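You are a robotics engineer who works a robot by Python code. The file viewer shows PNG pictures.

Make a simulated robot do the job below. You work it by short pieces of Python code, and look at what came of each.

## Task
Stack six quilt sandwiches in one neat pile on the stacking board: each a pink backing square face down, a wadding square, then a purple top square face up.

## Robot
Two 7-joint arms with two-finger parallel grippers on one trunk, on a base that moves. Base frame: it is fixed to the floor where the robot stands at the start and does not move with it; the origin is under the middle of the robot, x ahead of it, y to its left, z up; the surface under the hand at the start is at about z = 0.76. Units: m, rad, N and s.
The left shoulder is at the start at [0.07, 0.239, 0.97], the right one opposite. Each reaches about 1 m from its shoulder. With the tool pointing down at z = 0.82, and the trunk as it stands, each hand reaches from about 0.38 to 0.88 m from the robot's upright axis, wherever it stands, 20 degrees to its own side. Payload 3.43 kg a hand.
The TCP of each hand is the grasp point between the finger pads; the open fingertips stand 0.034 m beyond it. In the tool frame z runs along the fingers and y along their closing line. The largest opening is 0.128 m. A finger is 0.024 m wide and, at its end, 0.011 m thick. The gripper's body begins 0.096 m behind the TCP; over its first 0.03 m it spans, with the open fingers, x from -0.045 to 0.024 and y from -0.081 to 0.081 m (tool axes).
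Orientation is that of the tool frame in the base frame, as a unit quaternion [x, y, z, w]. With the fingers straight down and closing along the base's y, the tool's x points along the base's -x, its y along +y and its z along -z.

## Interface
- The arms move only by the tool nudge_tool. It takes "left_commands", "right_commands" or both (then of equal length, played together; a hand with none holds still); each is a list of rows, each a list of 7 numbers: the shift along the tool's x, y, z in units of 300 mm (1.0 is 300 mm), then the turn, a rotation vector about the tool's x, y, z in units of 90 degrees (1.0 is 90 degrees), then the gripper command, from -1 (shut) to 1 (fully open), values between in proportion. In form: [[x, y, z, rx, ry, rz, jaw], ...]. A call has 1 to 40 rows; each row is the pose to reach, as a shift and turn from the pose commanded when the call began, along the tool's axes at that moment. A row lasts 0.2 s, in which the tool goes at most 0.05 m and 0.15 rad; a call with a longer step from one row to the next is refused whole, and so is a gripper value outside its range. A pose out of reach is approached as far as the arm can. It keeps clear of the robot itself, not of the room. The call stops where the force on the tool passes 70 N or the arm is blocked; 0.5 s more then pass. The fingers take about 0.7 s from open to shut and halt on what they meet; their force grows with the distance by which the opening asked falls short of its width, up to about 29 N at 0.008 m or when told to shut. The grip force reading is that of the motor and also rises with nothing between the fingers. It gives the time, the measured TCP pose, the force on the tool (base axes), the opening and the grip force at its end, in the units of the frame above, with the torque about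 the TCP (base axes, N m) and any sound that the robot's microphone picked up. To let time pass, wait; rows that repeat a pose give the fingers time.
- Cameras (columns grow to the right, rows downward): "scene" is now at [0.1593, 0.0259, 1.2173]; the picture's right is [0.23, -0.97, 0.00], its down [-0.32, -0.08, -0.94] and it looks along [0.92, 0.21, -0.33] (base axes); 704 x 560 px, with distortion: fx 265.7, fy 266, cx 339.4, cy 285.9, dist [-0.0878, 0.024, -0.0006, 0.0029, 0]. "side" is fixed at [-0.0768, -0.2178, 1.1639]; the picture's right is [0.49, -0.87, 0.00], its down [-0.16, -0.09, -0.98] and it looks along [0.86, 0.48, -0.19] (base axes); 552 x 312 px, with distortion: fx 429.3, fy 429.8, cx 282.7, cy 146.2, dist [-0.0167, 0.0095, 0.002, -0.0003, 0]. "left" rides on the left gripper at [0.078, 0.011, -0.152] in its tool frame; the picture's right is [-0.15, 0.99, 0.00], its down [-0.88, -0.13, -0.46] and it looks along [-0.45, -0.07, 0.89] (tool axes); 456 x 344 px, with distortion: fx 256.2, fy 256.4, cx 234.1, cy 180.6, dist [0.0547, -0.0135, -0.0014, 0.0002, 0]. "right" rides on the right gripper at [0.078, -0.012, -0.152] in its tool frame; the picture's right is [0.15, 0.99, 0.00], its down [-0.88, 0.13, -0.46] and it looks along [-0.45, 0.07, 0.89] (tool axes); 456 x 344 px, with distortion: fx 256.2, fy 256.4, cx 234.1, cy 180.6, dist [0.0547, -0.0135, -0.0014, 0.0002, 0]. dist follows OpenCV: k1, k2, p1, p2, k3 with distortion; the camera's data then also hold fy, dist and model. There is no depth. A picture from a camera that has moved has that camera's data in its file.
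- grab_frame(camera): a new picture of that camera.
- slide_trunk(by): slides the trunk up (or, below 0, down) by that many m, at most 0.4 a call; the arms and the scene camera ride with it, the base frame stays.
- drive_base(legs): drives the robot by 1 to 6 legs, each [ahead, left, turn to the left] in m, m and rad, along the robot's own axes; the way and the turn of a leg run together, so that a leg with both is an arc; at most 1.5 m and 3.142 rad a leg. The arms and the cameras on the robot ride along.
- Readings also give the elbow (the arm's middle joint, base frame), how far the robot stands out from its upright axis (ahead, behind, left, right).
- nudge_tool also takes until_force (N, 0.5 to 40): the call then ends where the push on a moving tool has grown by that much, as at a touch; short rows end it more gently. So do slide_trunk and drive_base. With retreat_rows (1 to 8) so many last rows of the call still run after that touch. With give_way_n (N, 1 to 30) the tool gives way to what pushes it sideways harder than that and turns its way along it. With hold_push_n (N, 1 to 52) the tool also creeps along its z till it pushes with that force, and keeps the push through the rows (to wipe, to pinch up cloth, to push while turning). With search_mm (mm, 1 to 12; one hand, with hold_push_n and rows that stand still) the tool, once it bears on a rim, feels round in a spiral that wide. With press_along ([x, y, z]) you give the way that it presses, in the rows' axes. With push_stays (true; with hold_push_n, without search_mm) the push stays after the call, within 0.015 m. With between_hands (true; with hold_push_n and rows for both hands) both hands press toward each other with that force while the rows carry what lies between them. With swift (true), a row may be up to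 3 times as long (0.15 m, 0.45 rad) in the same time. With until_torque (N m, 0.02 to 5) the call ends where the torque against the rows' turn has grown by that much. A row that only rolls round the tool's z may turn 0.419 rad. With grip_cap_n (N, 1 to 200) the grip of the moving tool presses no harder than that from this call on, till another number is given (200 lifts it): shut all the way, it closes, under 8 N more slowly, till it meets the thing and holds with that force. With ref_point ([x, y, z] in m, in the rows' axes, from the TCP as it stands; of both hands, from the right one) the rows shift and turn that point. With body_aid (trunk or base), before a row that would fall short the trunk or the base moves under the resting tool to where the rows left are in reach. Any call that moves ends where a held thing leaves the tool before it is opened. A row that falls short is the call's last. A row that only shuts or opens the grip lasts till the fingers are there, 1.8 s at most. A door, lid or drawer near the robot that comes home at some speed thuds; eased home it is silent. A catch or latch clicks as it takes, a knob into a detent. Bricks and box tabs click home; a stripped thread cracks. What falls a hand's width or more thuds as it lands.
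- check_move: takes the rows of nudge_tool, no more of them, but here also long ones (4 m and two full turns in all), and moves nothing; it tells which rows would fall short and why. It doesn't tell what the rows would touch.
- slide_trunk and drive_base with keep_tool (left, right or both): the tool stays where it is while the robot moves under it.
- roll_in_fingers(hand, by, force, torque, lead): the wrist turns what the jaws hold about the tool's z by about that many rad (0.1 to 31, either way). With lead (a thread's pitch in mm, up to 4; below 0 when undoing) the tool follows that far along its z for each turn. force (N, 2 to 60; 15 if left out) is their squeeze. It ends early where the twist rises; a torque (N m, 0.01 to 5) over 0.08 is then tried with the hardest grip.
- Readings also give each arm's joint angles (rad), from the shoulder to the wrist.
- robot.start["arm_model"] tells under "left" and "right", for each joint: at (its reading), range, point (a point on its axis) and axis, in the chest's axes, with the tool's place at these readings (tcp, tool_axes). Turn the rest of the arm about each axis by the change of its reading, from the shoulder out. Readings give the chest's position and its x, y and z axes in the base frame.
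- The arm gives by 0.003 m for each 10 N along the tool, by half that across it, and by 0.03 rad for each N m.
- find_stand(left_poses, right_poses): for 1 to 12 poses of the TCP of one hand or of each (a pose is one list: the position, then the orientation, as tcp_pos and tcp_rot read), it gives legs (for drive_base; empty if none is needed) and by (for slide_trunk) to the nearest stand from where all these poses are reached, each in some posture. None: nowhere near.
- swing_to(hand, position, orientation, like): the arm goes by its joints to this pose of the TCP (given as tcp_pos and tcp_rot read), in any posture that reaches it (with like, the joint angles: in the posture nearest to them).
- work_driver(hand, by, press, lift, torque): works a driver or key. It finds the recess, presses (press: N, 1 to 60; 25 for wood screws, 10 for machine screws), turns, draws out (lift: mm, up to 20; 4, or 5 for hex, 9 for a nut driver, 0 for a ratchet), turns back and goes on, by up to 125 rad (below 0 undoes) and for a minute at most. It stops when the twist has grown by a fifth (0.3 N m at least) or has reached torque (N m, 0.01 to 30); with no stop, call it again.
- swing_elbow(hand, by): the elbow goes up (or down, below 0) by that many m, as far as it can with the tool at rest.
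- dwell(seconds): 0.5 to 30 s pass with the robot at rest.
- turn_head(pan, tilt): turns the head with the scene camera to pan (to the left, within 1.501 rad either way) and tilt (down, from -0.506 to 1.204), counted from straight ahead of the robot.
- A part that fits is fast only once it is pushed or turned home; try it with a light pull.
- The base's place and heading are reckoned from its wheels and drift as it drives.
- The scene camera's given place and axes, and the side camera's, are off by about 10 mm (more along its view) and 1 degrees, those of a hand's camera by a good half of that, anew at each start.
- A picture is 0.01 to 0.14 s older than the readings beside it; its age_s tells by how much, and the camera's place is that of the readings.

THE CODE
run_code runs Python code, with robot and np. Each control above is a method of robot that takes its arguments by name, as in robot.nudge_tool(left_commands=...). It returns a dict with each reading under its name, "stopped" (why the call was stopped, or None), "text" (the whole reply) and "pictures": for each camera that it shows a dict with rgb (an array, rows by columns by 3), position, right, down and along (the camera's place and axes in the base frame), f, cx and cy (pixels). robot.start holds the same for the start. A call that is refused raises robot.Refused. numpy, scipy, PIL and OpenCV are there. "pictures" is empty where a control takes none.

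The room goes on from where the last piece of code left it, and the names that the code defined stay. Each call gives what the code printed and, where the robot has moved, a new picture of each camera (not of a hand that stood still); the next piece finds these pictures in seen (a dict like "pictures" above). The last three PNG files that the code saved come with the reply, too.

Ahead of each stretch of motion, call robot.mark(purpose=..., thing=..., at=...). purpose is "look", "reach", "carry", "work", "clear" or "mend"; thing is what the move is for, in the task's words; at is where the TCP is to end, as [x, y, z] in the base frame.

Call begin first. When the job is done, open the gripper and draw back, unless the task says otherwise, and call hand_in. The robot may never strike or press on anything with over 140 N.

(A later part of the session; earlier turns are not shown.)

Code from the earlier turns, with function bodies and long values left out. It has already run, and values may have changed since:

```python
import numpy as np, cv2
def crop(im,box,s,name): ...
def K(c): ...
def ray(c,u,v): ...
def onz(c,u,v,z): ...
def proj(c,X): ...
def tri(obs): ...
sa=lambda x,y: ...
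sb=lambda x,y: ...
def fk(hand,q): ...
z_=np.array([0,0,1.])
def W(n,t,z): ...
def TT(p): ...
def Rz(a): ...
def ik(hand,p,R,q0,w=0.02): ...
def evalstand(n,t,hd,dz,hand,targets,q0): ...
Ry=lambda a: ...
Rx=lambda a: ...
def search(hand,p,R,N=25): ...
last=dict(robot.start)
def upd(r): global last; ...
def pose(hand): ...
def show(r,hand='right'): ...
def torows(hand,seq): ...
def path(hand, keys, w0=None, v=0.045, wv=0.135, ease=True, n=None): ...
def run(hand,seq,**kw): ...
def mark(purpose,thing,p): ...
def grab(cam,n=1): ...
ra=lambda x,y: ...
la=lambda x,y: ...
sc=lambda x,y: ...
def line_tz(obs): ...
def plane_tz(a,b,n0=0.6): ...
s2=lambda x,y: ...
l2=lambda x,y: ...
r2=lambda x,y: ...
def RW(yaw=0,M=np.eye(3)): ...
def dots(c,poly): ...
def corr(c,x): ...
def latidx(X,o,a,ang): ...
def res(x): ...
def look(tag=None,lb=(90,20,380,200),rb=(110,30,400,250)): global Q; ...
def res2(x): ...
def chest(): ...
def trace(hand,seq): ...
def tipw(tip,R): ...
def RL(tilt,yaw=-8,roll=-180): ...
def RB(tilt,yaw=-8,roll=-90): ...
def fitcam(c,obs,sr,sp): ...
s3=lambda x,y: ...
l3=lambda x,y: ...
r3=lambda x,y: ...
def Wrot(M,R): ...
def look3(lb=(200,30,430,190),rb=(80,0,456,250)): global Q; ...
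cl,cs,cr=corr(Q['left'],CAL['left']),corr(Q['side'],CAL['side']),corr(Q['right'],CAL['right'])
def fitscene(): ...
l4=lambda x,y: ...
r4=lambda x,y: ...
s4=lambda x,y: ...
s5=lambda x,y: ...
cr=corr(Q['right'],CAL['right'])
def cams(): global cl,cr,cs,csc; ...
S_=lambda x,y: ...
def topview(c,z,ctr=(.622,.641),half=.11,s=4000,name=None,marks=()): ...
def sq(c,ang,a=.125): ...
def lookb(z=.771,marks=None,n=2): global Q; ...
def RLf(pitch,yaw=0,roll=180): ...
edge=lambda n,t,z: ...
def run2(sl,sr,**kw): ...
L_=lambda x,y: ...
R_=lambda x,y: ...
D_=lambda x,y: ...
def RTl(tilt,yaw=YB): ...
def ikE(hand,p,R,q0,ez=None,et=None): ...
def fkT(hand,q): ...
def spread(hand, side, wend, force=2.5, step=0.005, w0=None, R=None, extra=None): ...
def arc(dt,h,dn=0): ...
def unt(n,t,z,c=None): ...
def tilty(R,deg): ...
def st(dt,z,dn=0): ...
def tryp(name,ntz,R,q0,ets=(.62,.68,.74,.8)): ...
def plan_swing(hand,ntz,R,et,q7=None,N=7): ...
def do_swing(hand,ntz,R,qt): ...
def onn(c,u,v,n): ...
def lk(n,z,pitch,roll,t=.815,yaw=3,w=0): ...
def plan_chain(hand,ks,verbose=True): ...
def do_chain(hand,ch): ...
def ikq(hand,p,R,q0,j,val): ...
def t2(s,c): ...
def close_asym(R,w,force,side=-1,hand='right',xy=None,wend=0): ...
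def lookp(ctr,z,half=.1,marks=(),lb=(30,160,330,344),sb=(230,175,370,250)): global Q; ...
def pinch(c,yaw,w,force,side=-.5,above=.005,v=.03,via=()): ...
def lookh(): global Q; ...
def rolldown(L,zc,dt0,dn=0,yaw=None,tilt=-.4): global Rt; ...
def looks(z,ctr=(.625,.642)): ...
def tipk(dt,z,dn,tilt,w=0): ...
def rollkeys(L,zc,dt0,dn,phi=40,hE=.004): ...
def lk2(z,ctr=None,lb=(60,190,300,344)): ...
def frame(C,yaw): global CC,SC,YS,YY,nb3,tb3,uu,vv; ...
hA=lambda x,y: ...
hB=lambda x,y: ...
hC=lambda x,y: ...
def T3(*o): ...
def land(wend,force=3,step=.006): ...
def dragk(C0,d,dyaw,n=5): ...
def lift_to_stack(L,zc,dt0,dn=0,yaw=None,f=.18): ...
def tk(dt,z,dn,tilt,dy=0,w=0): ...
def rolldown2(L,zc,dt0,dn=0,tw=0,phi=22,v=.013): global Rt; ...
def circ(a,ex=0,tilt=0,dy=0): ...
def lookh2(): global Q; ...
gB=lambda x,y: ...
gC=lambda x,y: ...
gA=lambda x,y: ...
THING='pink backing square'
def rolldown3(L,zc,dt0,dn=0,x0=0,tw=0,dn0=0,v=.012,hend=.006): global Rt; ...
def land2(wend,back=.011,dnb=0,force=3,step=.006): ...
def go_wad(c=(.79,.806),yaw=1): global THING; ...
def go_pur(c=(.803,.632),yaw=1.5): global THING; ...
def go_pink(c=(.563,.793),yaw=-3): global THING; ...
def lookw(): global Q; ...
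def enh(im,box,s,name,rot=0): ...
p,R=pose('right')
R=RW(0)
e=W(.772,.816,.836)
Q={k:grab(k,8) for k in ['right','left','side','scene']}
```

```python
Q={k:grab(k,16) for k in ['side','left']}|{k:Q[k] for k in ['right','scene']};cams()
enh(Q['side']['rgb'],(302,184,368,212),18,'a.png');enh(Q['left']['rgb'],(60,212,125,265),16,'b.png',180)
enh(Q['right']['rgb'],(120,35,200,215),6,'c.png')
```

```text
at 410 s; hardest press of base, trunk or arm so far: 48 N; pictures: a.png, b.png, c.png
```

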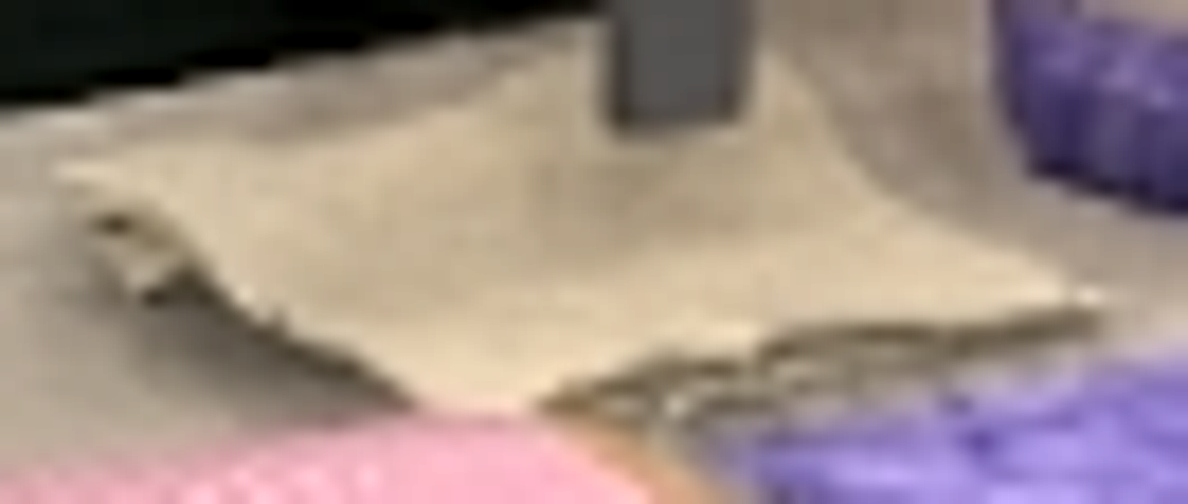

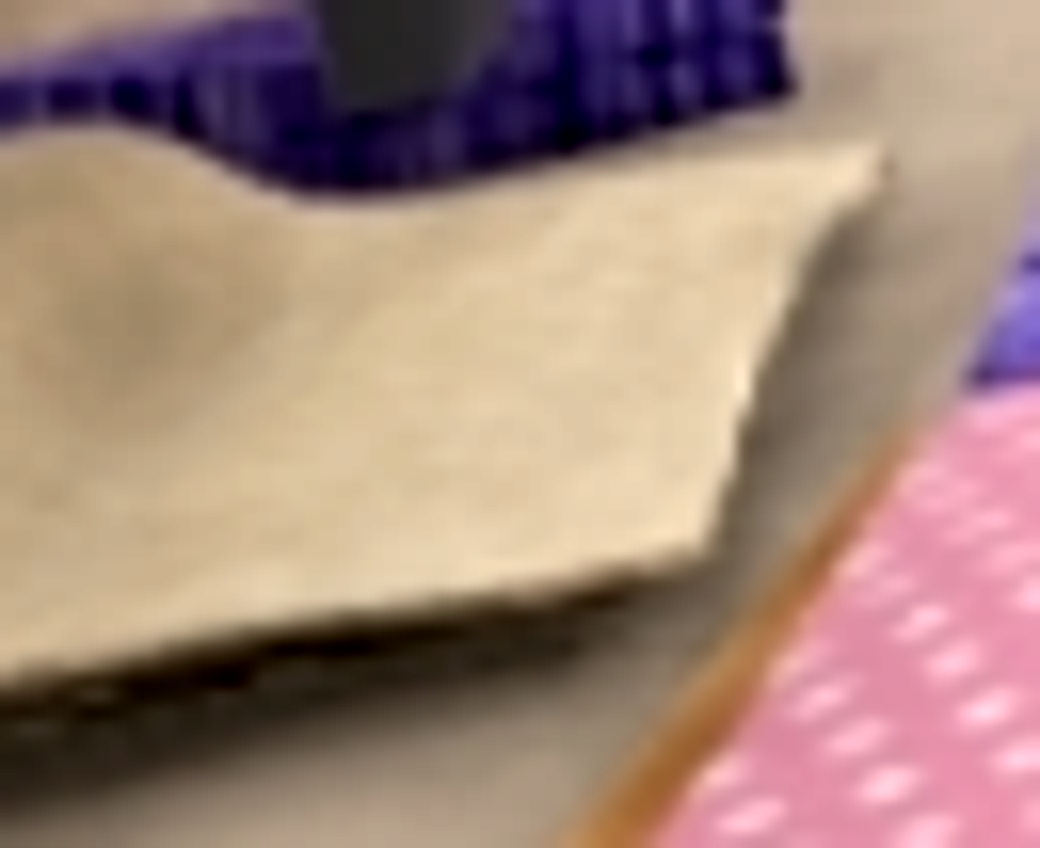

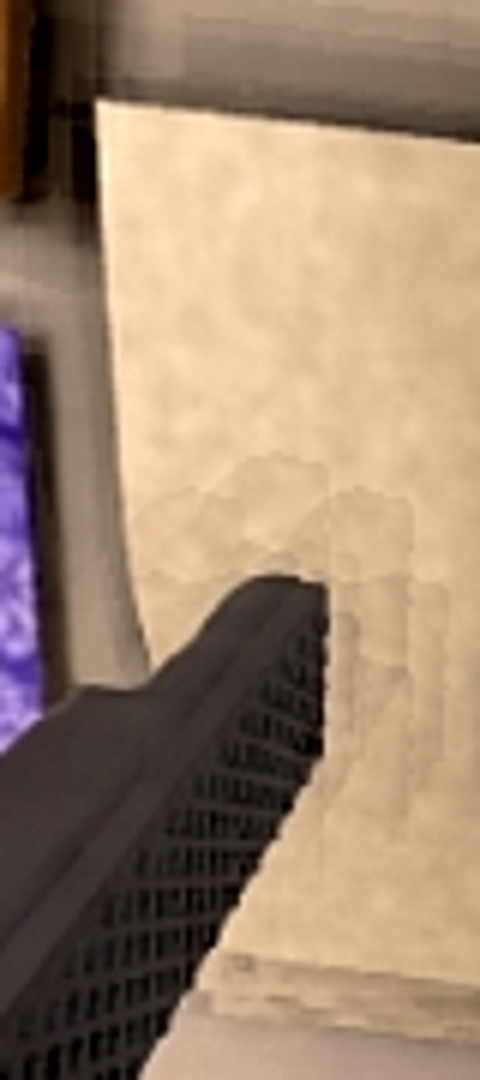

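```python
pr=lambda x,y:(cr,120+x/6-.5,35+y/6-.5);pl=lambda x,y:(cl,455-(60+x/16-.5),343-(212+y/16-.5));ps=lambda x,y:(cs,302+x/18-.5,184+y/18-.5)
NR=T3(pr(97,100),pl(712,548));FR=T3(pl(887,150),ps(1110,297))
# points along the right edge: intersect the right camera's ray with the left camera's edge line
edgeL=np.array([(712,548),(735,450),(755,380),(785,310),(820,230),(887,150)],float)
for x,y in [(105,330),(120,480),(135,590),(150,660)]:
    best=min(((tri([pr(x,y),pl(*(a+(b-a)*f))])) for a,b in zip(edgeL[:-1],edgeL[1:]) for f in np.linspace(0,1,21)),key=lambda o:o[1][0]);print(TT(best[0]).round(4),best[1])
print('purple left edge',TT(onz(*pr(22,330),.764)).round(4),TT(onz(*pr(45,700),.764)).round(4))
Re=RTl(-45,2)
def Pk(n,t,z,w,R): return (W(n,t,z)+R[:,1]*w/2-.034*R[:,2],R,w)   # lower (right) finger's inner tip edge
ks=[(W(.772,.77,.85),RTl(-15,1),.05),Pk(.771,.722,.795,.024,Re),Pk(.771,.735,.771,.022,Re),Pk(.771,.745,.7672,.022,Re)]
seq=path('right',ks,v=.02);print(len(seq),robot.check_move(right_commands=torows('right',seq))['text'][:300]);trace('right',seq)
```

```text
[0.7112 0.7365 0.7697] [0.0013, 0.0013]
[0.8441 0.7444 0.7653] [0.0042, 0.0042]
[0.7374 0.7383 0.7717] [0.0, 0.0]
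[0.7564 0.7399 0.7729] [0.0, 0.0]
[0.7717 0.7414 0.7727] [0.0, 0.0]
[0.7822 0.7429 0.7716] [0.0, 0.0]
purple left edge [0.7404 0.7247 0.764 ] [0.7938 0.7248 0.764 ]
10 every row is in reach
0 0.0 [ 1.29  0.54 -1.58  1.12 -1.71  1.27 -1.68] elb [0.71 0.47 1.16] wr [0.77 0.79 1.08]
3 0.0 [ 1.2   0.84 -1.51  1.5  -1.79  0.97 -1.61] elb [0.74 0.34 1.15] wr [0.77 0.67 1.07]
6 0.0 [ 0.98  1.05 -1.45  1.64 -1.77  0.47 -1.76] elb [0.73 0.24 1.13] wr [0.78 0.55 1.  ]
9 0.0 [ 0.94  0.98 -1.45  1.54 -1.71  0.38 -1.85] elb [0.72 0.26 1.11] wr [0.78 0.56 0.97]
at 410 s; hardest press of base, trunk or arm so far: 48 N; pictures: scene, side
```

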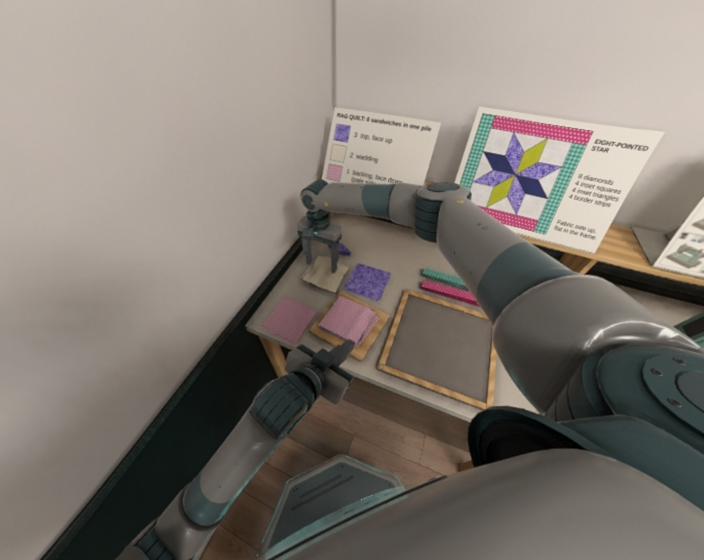

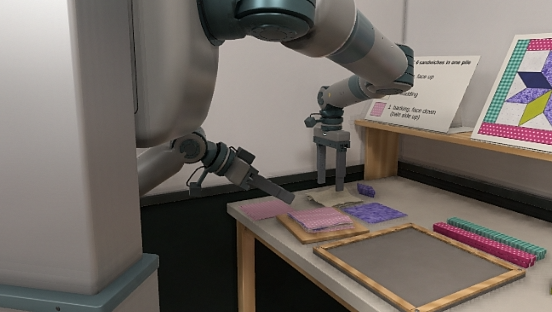

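```python
Re=RTl(-45,3)
ks=[(W(.772,.775,.846),RTl(-15,1),.055),Pk(.771,.720,.792,.026,RTl(-42,3)),Pk(.771,.733,.7725,.022,Re)]
mark('reach',THING,Pk(.771,.745,.7672,.022,Re)[0])
r=run('right',path('right',ks,v=.025,wv=.11))
def looke():
    global Q
    Q={k:grab(k,8) for k in ['right','left','side']};cams()
    enh(Q['right']['rgb'],(150,40,370,240),5,'a.png');enh(Q['left']['rgb'],(50,195,150,270),12,'b.png',180);enh(Q['side']['rgb'],(305,178,375,218),16,'c.png')
looke()
```

```text
right t=412.7 ntz [0.7717 0.7172 0.8057] rot [44.9  1.3  3.1] F [0.3 0.1 0.4] w 0.022 gf 0.1 elb [0.72 0.25 1.11] q [ 0.93  1.01 -1.43  1.57 -1.68  0.4  -1.9 ] stop None
at 413 s; hardest press of base, trunk or arm so far: 48 N; pictures: scene, right, side, a.png, b.png, c.png
```

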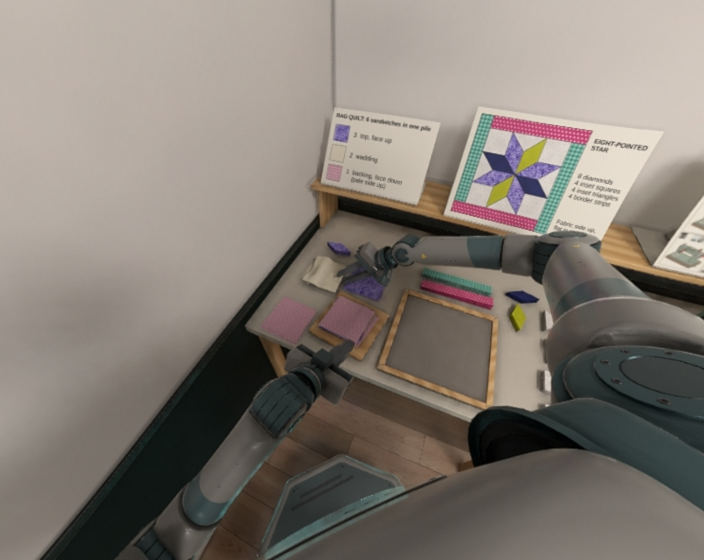

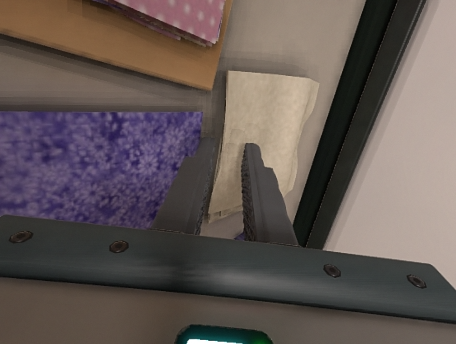

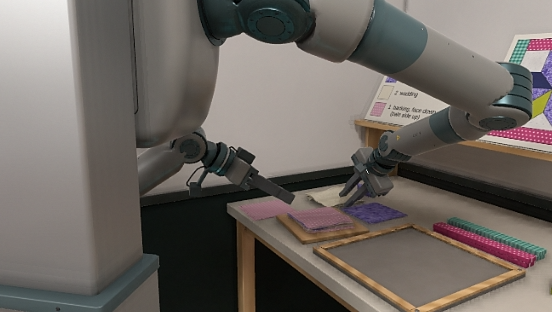

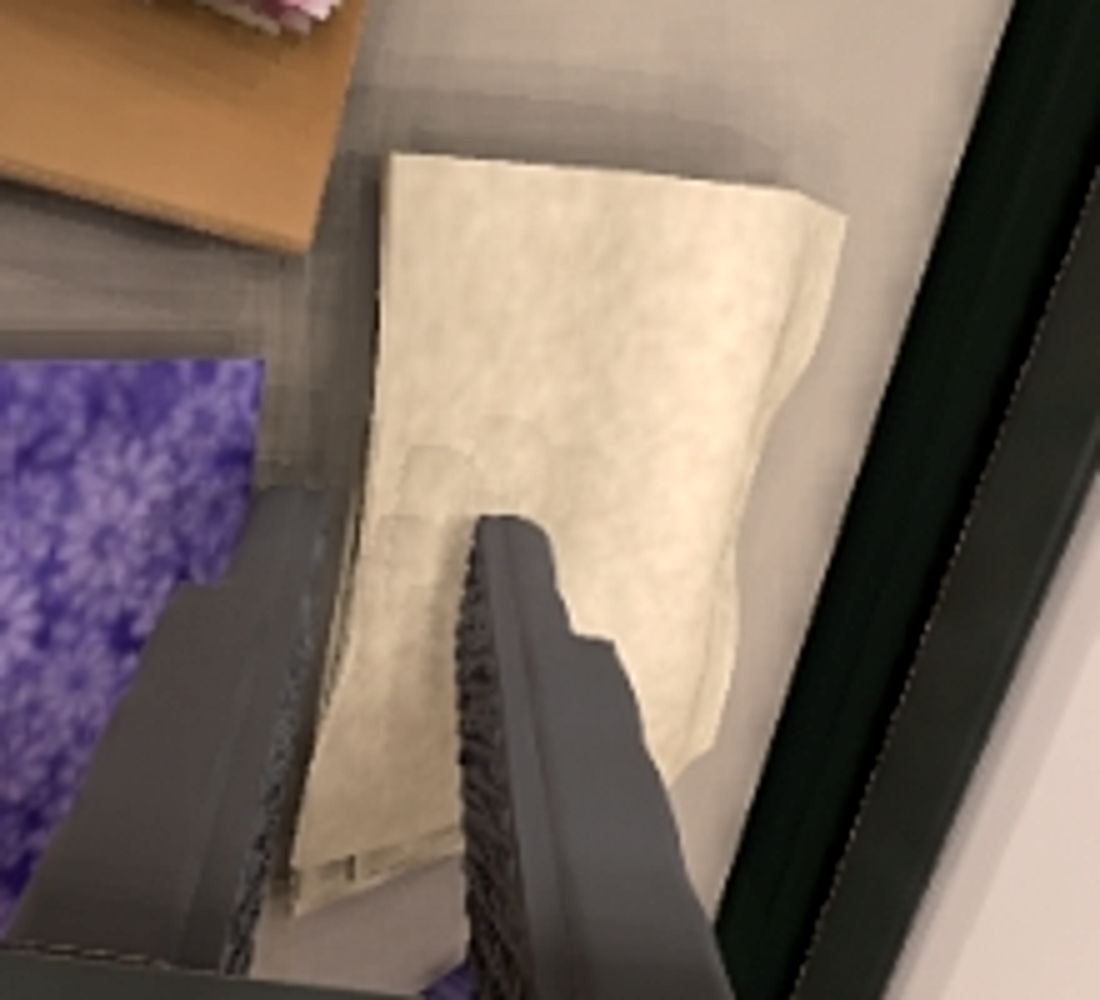

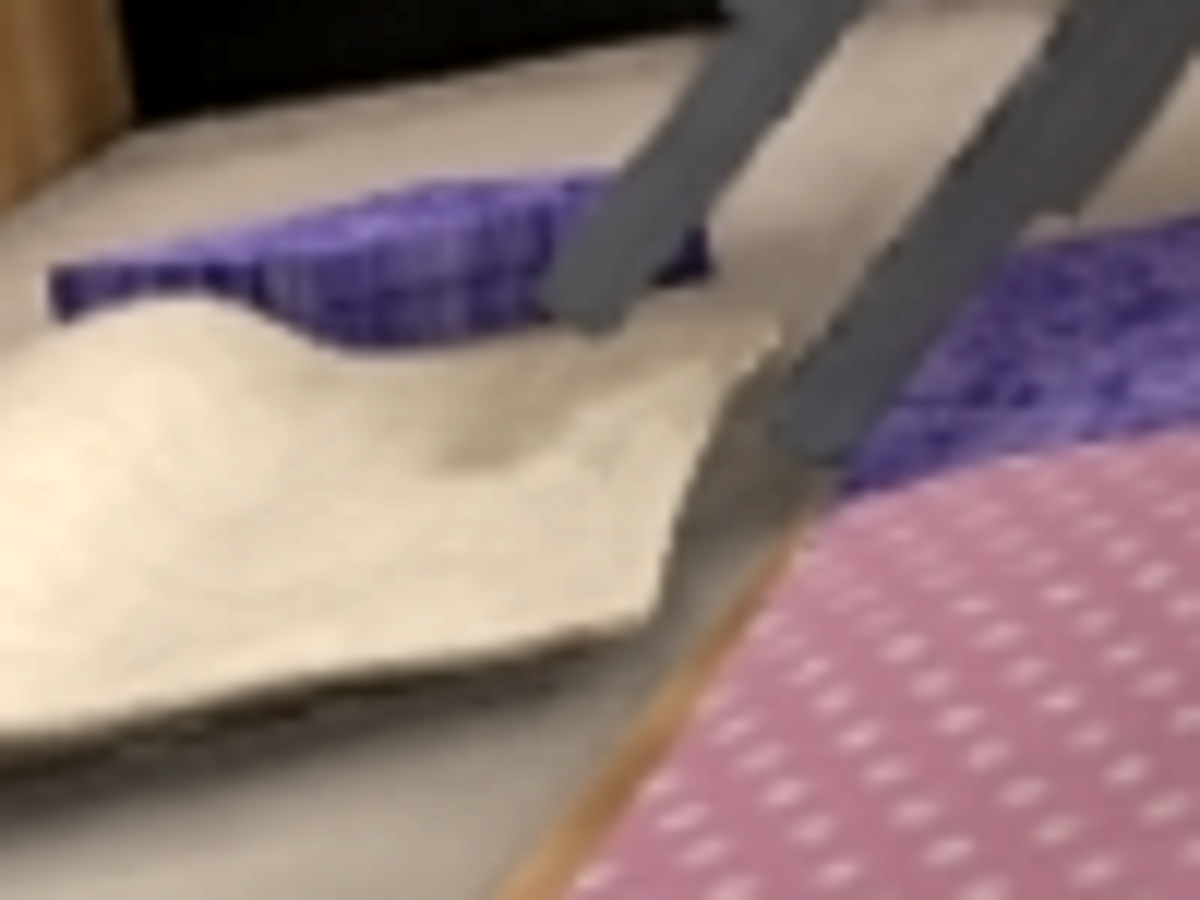

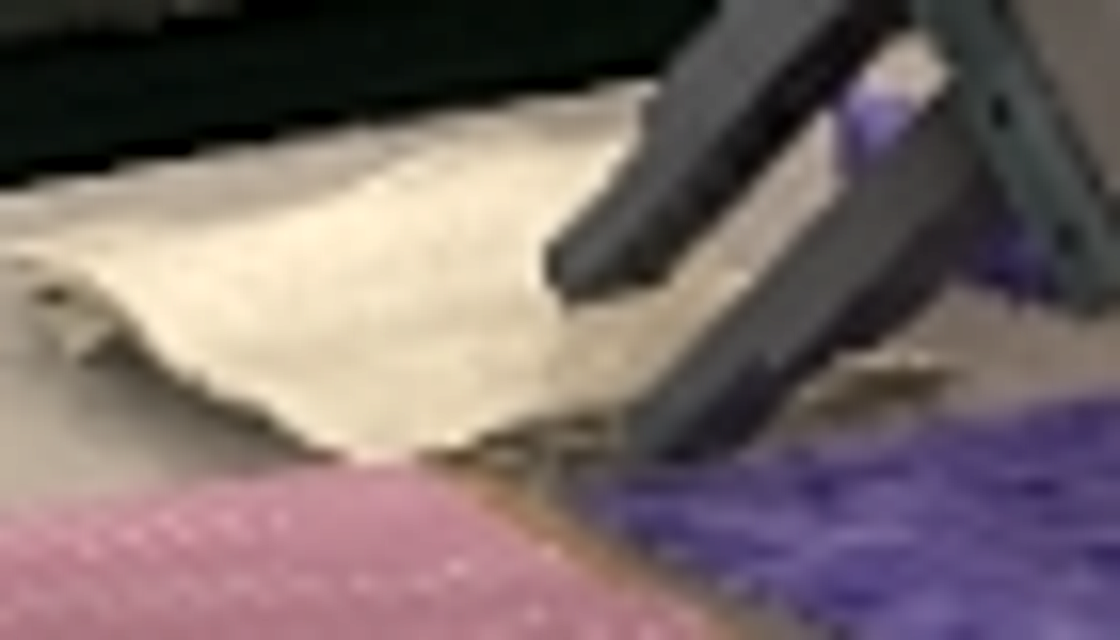

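```python
seq=[Pk(.771,.7365,.769,.022,Re),Pk(.771,.741,.767,.022,Re),Pk(.771,.746,.7665,.022,Re)]
r=run('right',seq);looke()
```

```text
right t=413.8 ntz [0.772  0.7248 0.7993] rot [44.6  1.   2.4] F [-0.9 -7.5  6.8] w 0.022 gf 0.0 elb [0.72 0.26 1.11] q [ 0.93  0.98 -1.43  1.54 -1.7   0.41 -1.88] stop None
at 414 s; hardest press of base, trunk or arm so far: 48 N; pictures: scene, right, side, a.png, b.png, c.png
```

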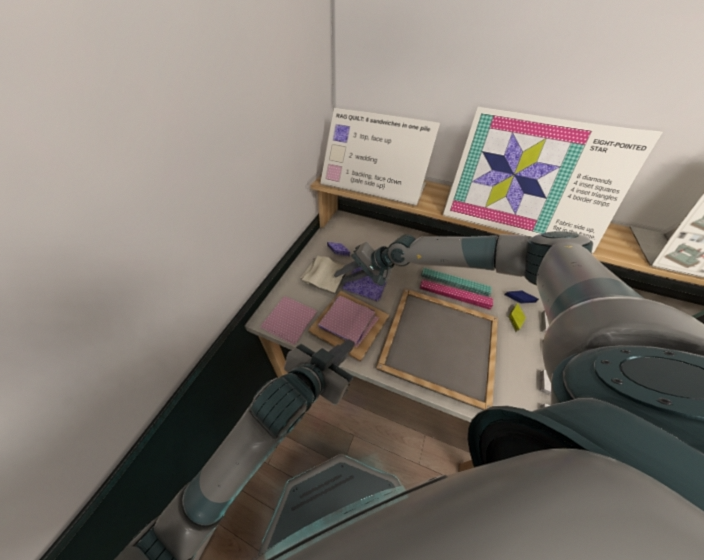

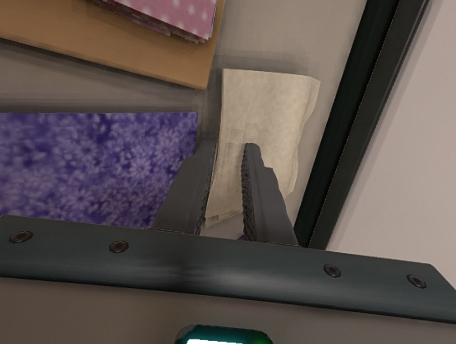

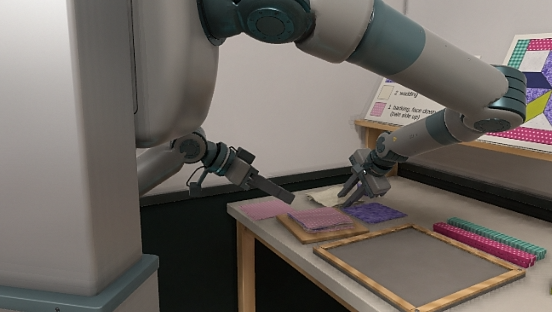

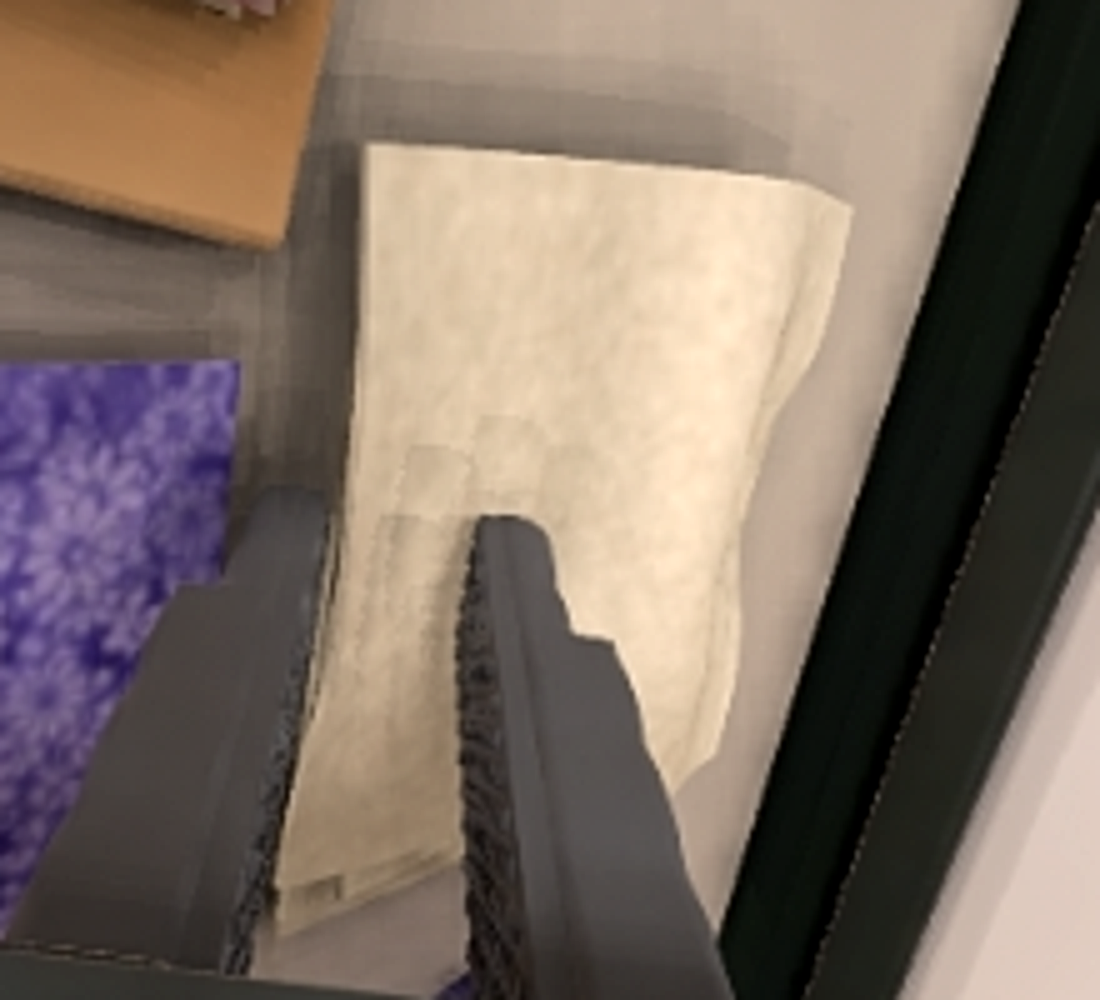

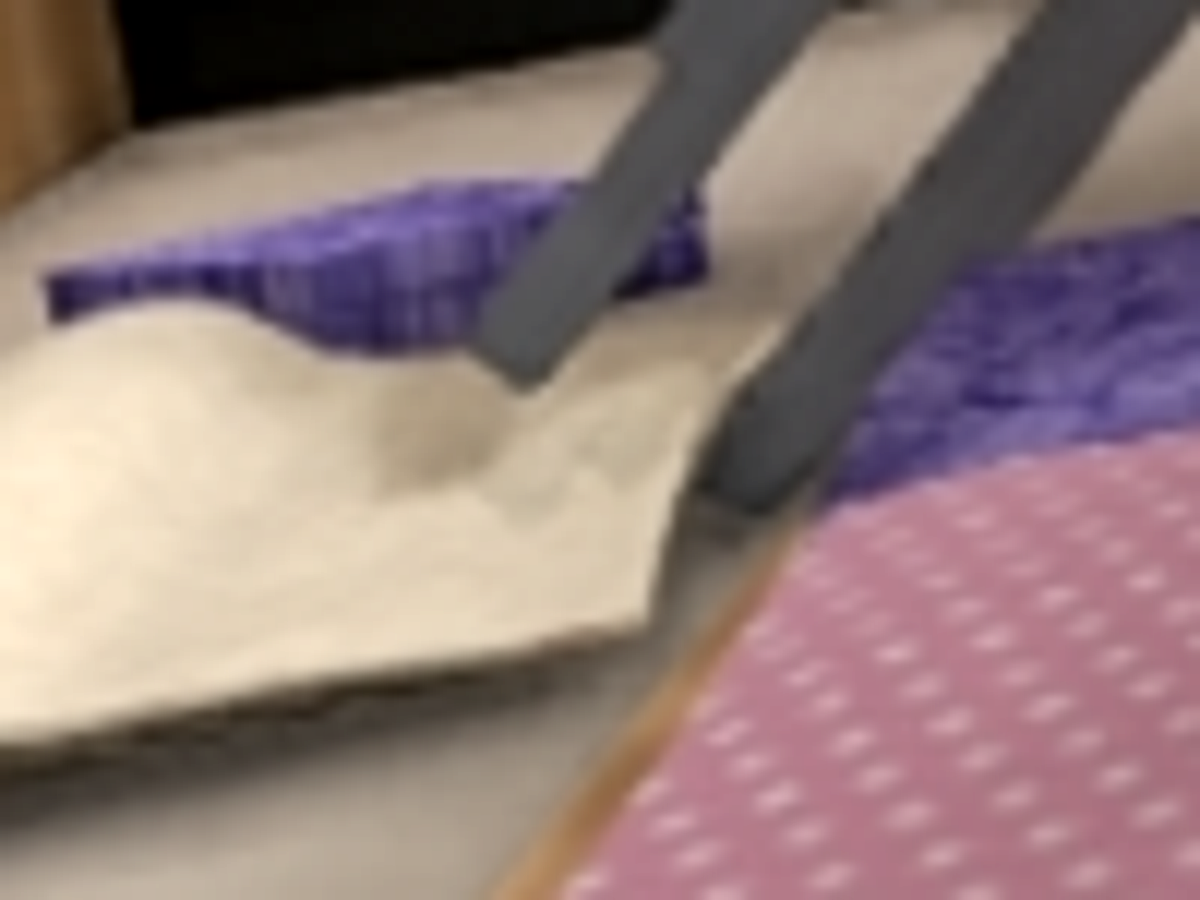

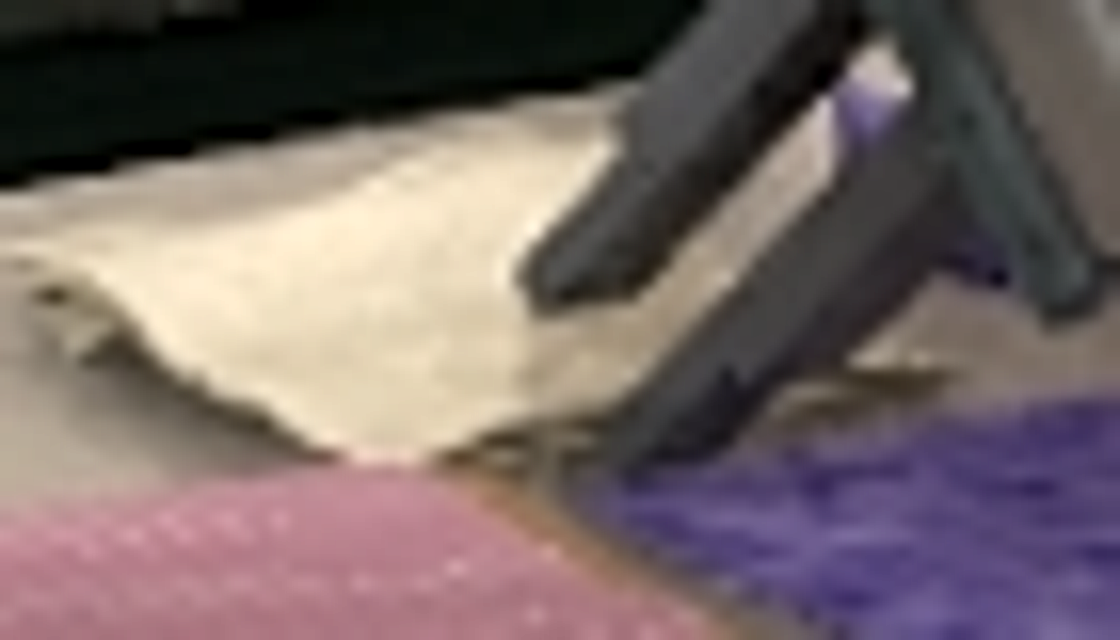

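```python
seq=[Pk(.771,.742,.7688,.022,Re),Pk(.771,.7455,.7688,.021,Re),Pk(.771,.749,.7690,.018,Re)]
r=run('right',seq);looke()
def Pnow():
    p,R=pose('right');return TT(p+.034*R[:,2]-R[:,1]*last['right_width']/2).round(4)
print(Pnow())
```

```text
right t=414.9 ntz [0.773  0.7335 0.7985] rot [45.3  1.1  3.1] F [ 0.3 -3.3  3. ] w 0.0179 gf 0.1 elb [0.72 0.26 1.11] q [ 0.93  0.97 -1.43  1.53 -1.67  0.4  -1.92] stop None
[0.7721 0.7513 0.7682]
at 415 s; hardest press of base, trunk or arm so far: 48 N; pictures: scene, right, side, a.png, b.png, c.png
```

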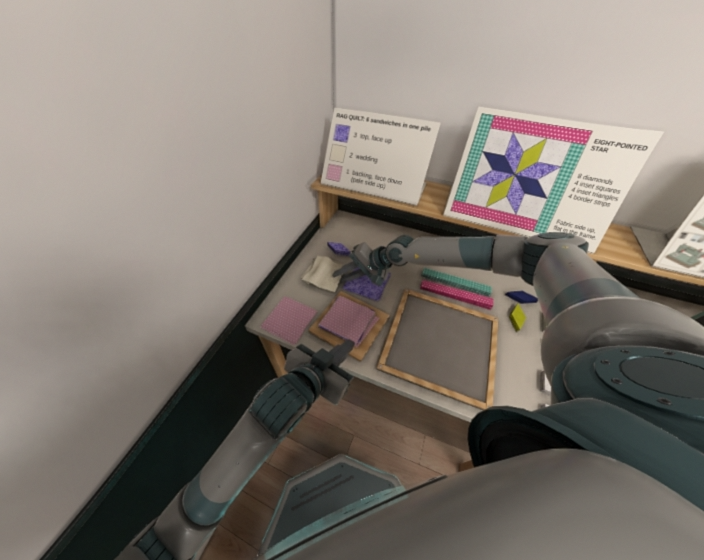

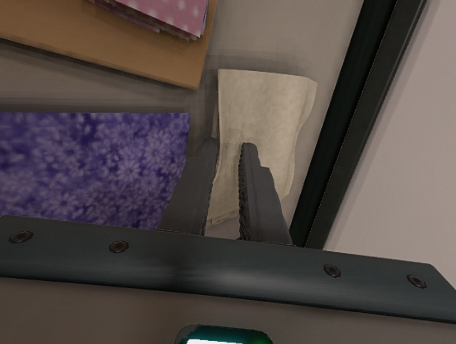

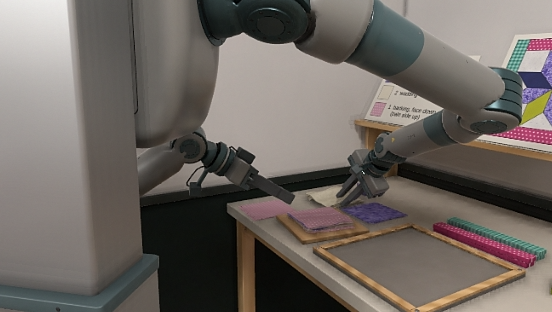

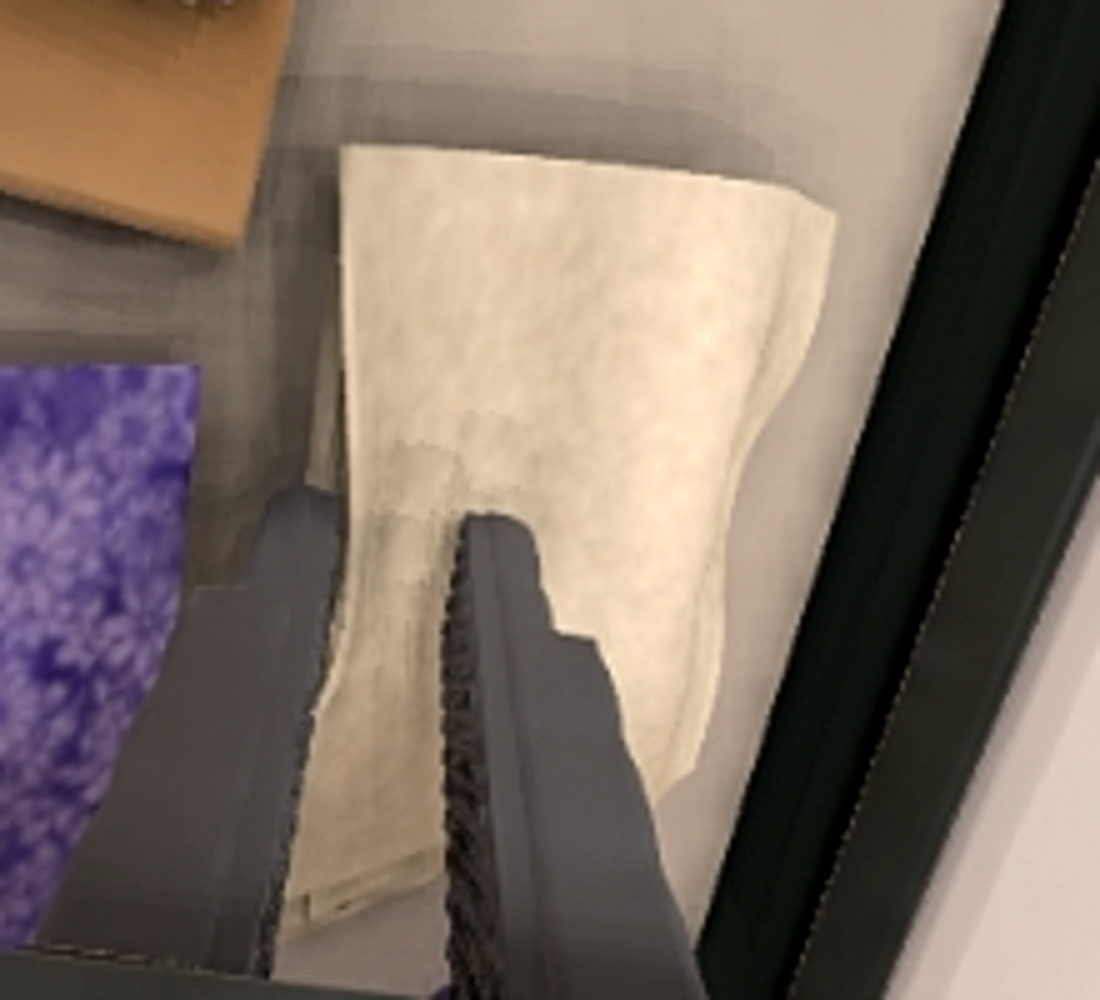

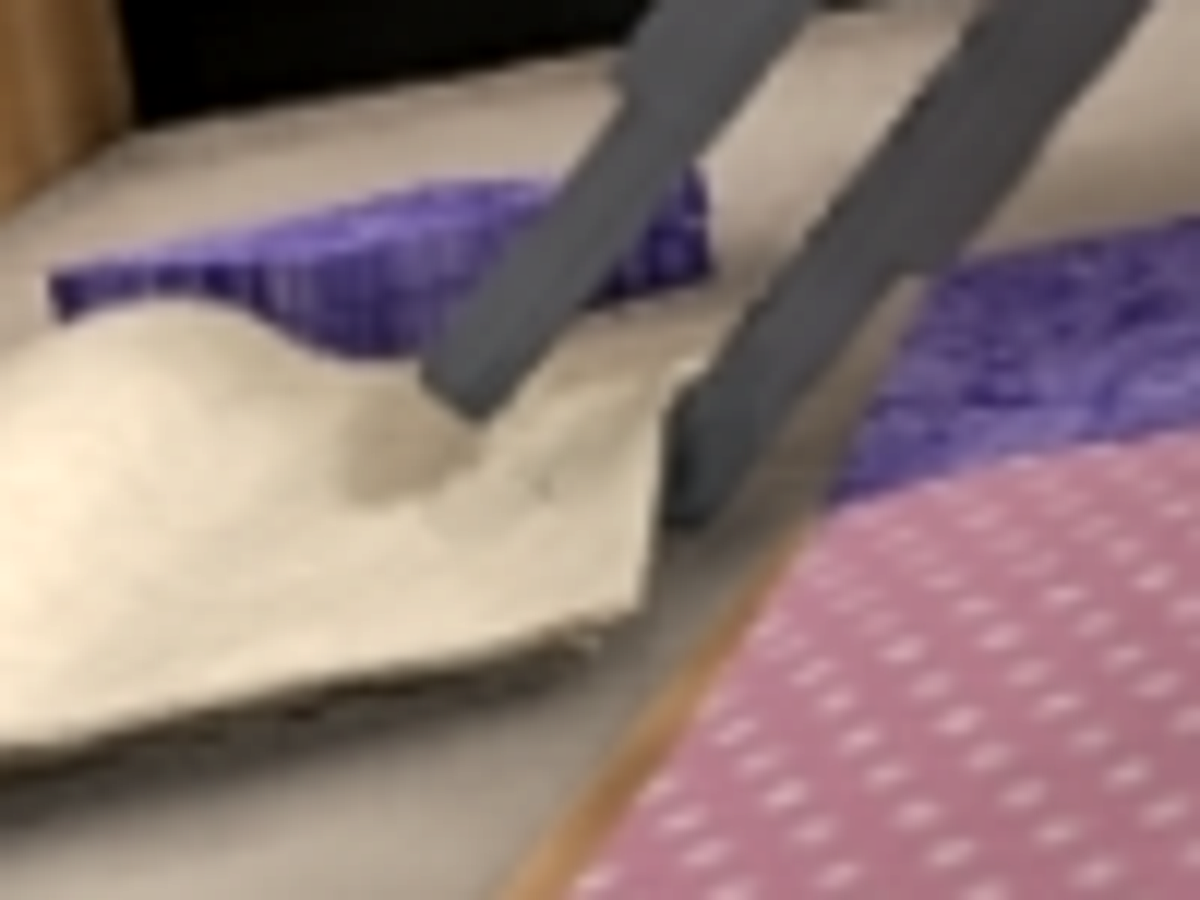

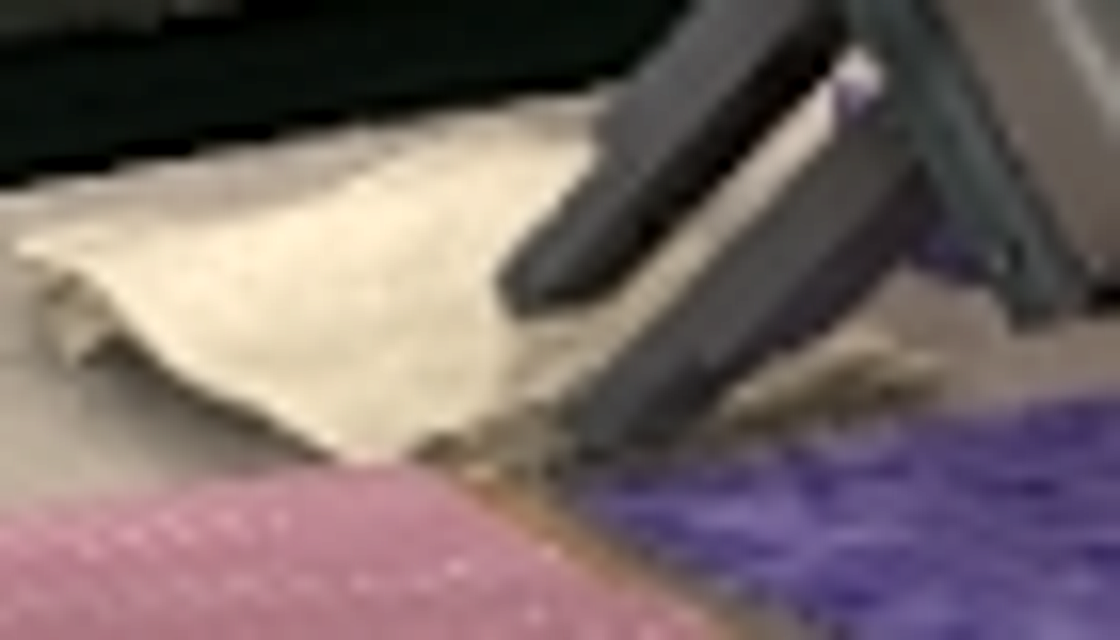

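```python
p,_=pose('right')
r=run('right',[(p+z_*.002-W(0,.001,0),Re,.010),(p+z_*.003-W(0,.0015,0),Re,0),(p+z_*.005-W(0,.0015,0),Re,0)])
if .0008<last['right_width']<.004:
    p,_=pose('right');mark('carry',THING,p+z_*.03)
    r=run('right',path('right',[(p+z_*.03+W(0,.008,0),RTl(-42,3),0)],w0=0,v=.012))
looke()
```

```text
right t=415.9 ntz [0.7738 0.7344 0.801 ] rot [45.2  1.4  2.8] F [-0.7  0.5 -0.2] w 0.0023 gf 29.0 elb [0.72 0.26 1.11] q [ 0.93  0.98 -1.43  1.54 -1.67  0.41 -1.9 ] stop None
right t=417.1 ntz [0.7746 0.7401 0.8303] rot [42.1  1.2  2.7] F [ 0.1 -0.   0.8] w 0.0023 gf 29.7 elb [0.73 0.27 1.13] q [ 1.    0.98 -1.43  1.58 -1.74  0.52 -1.79] stop None
at 417 s; hardest press of base, trunk or arm so far: 48 N; pictures: scene, right, side, a.png, b.png, c.png
```

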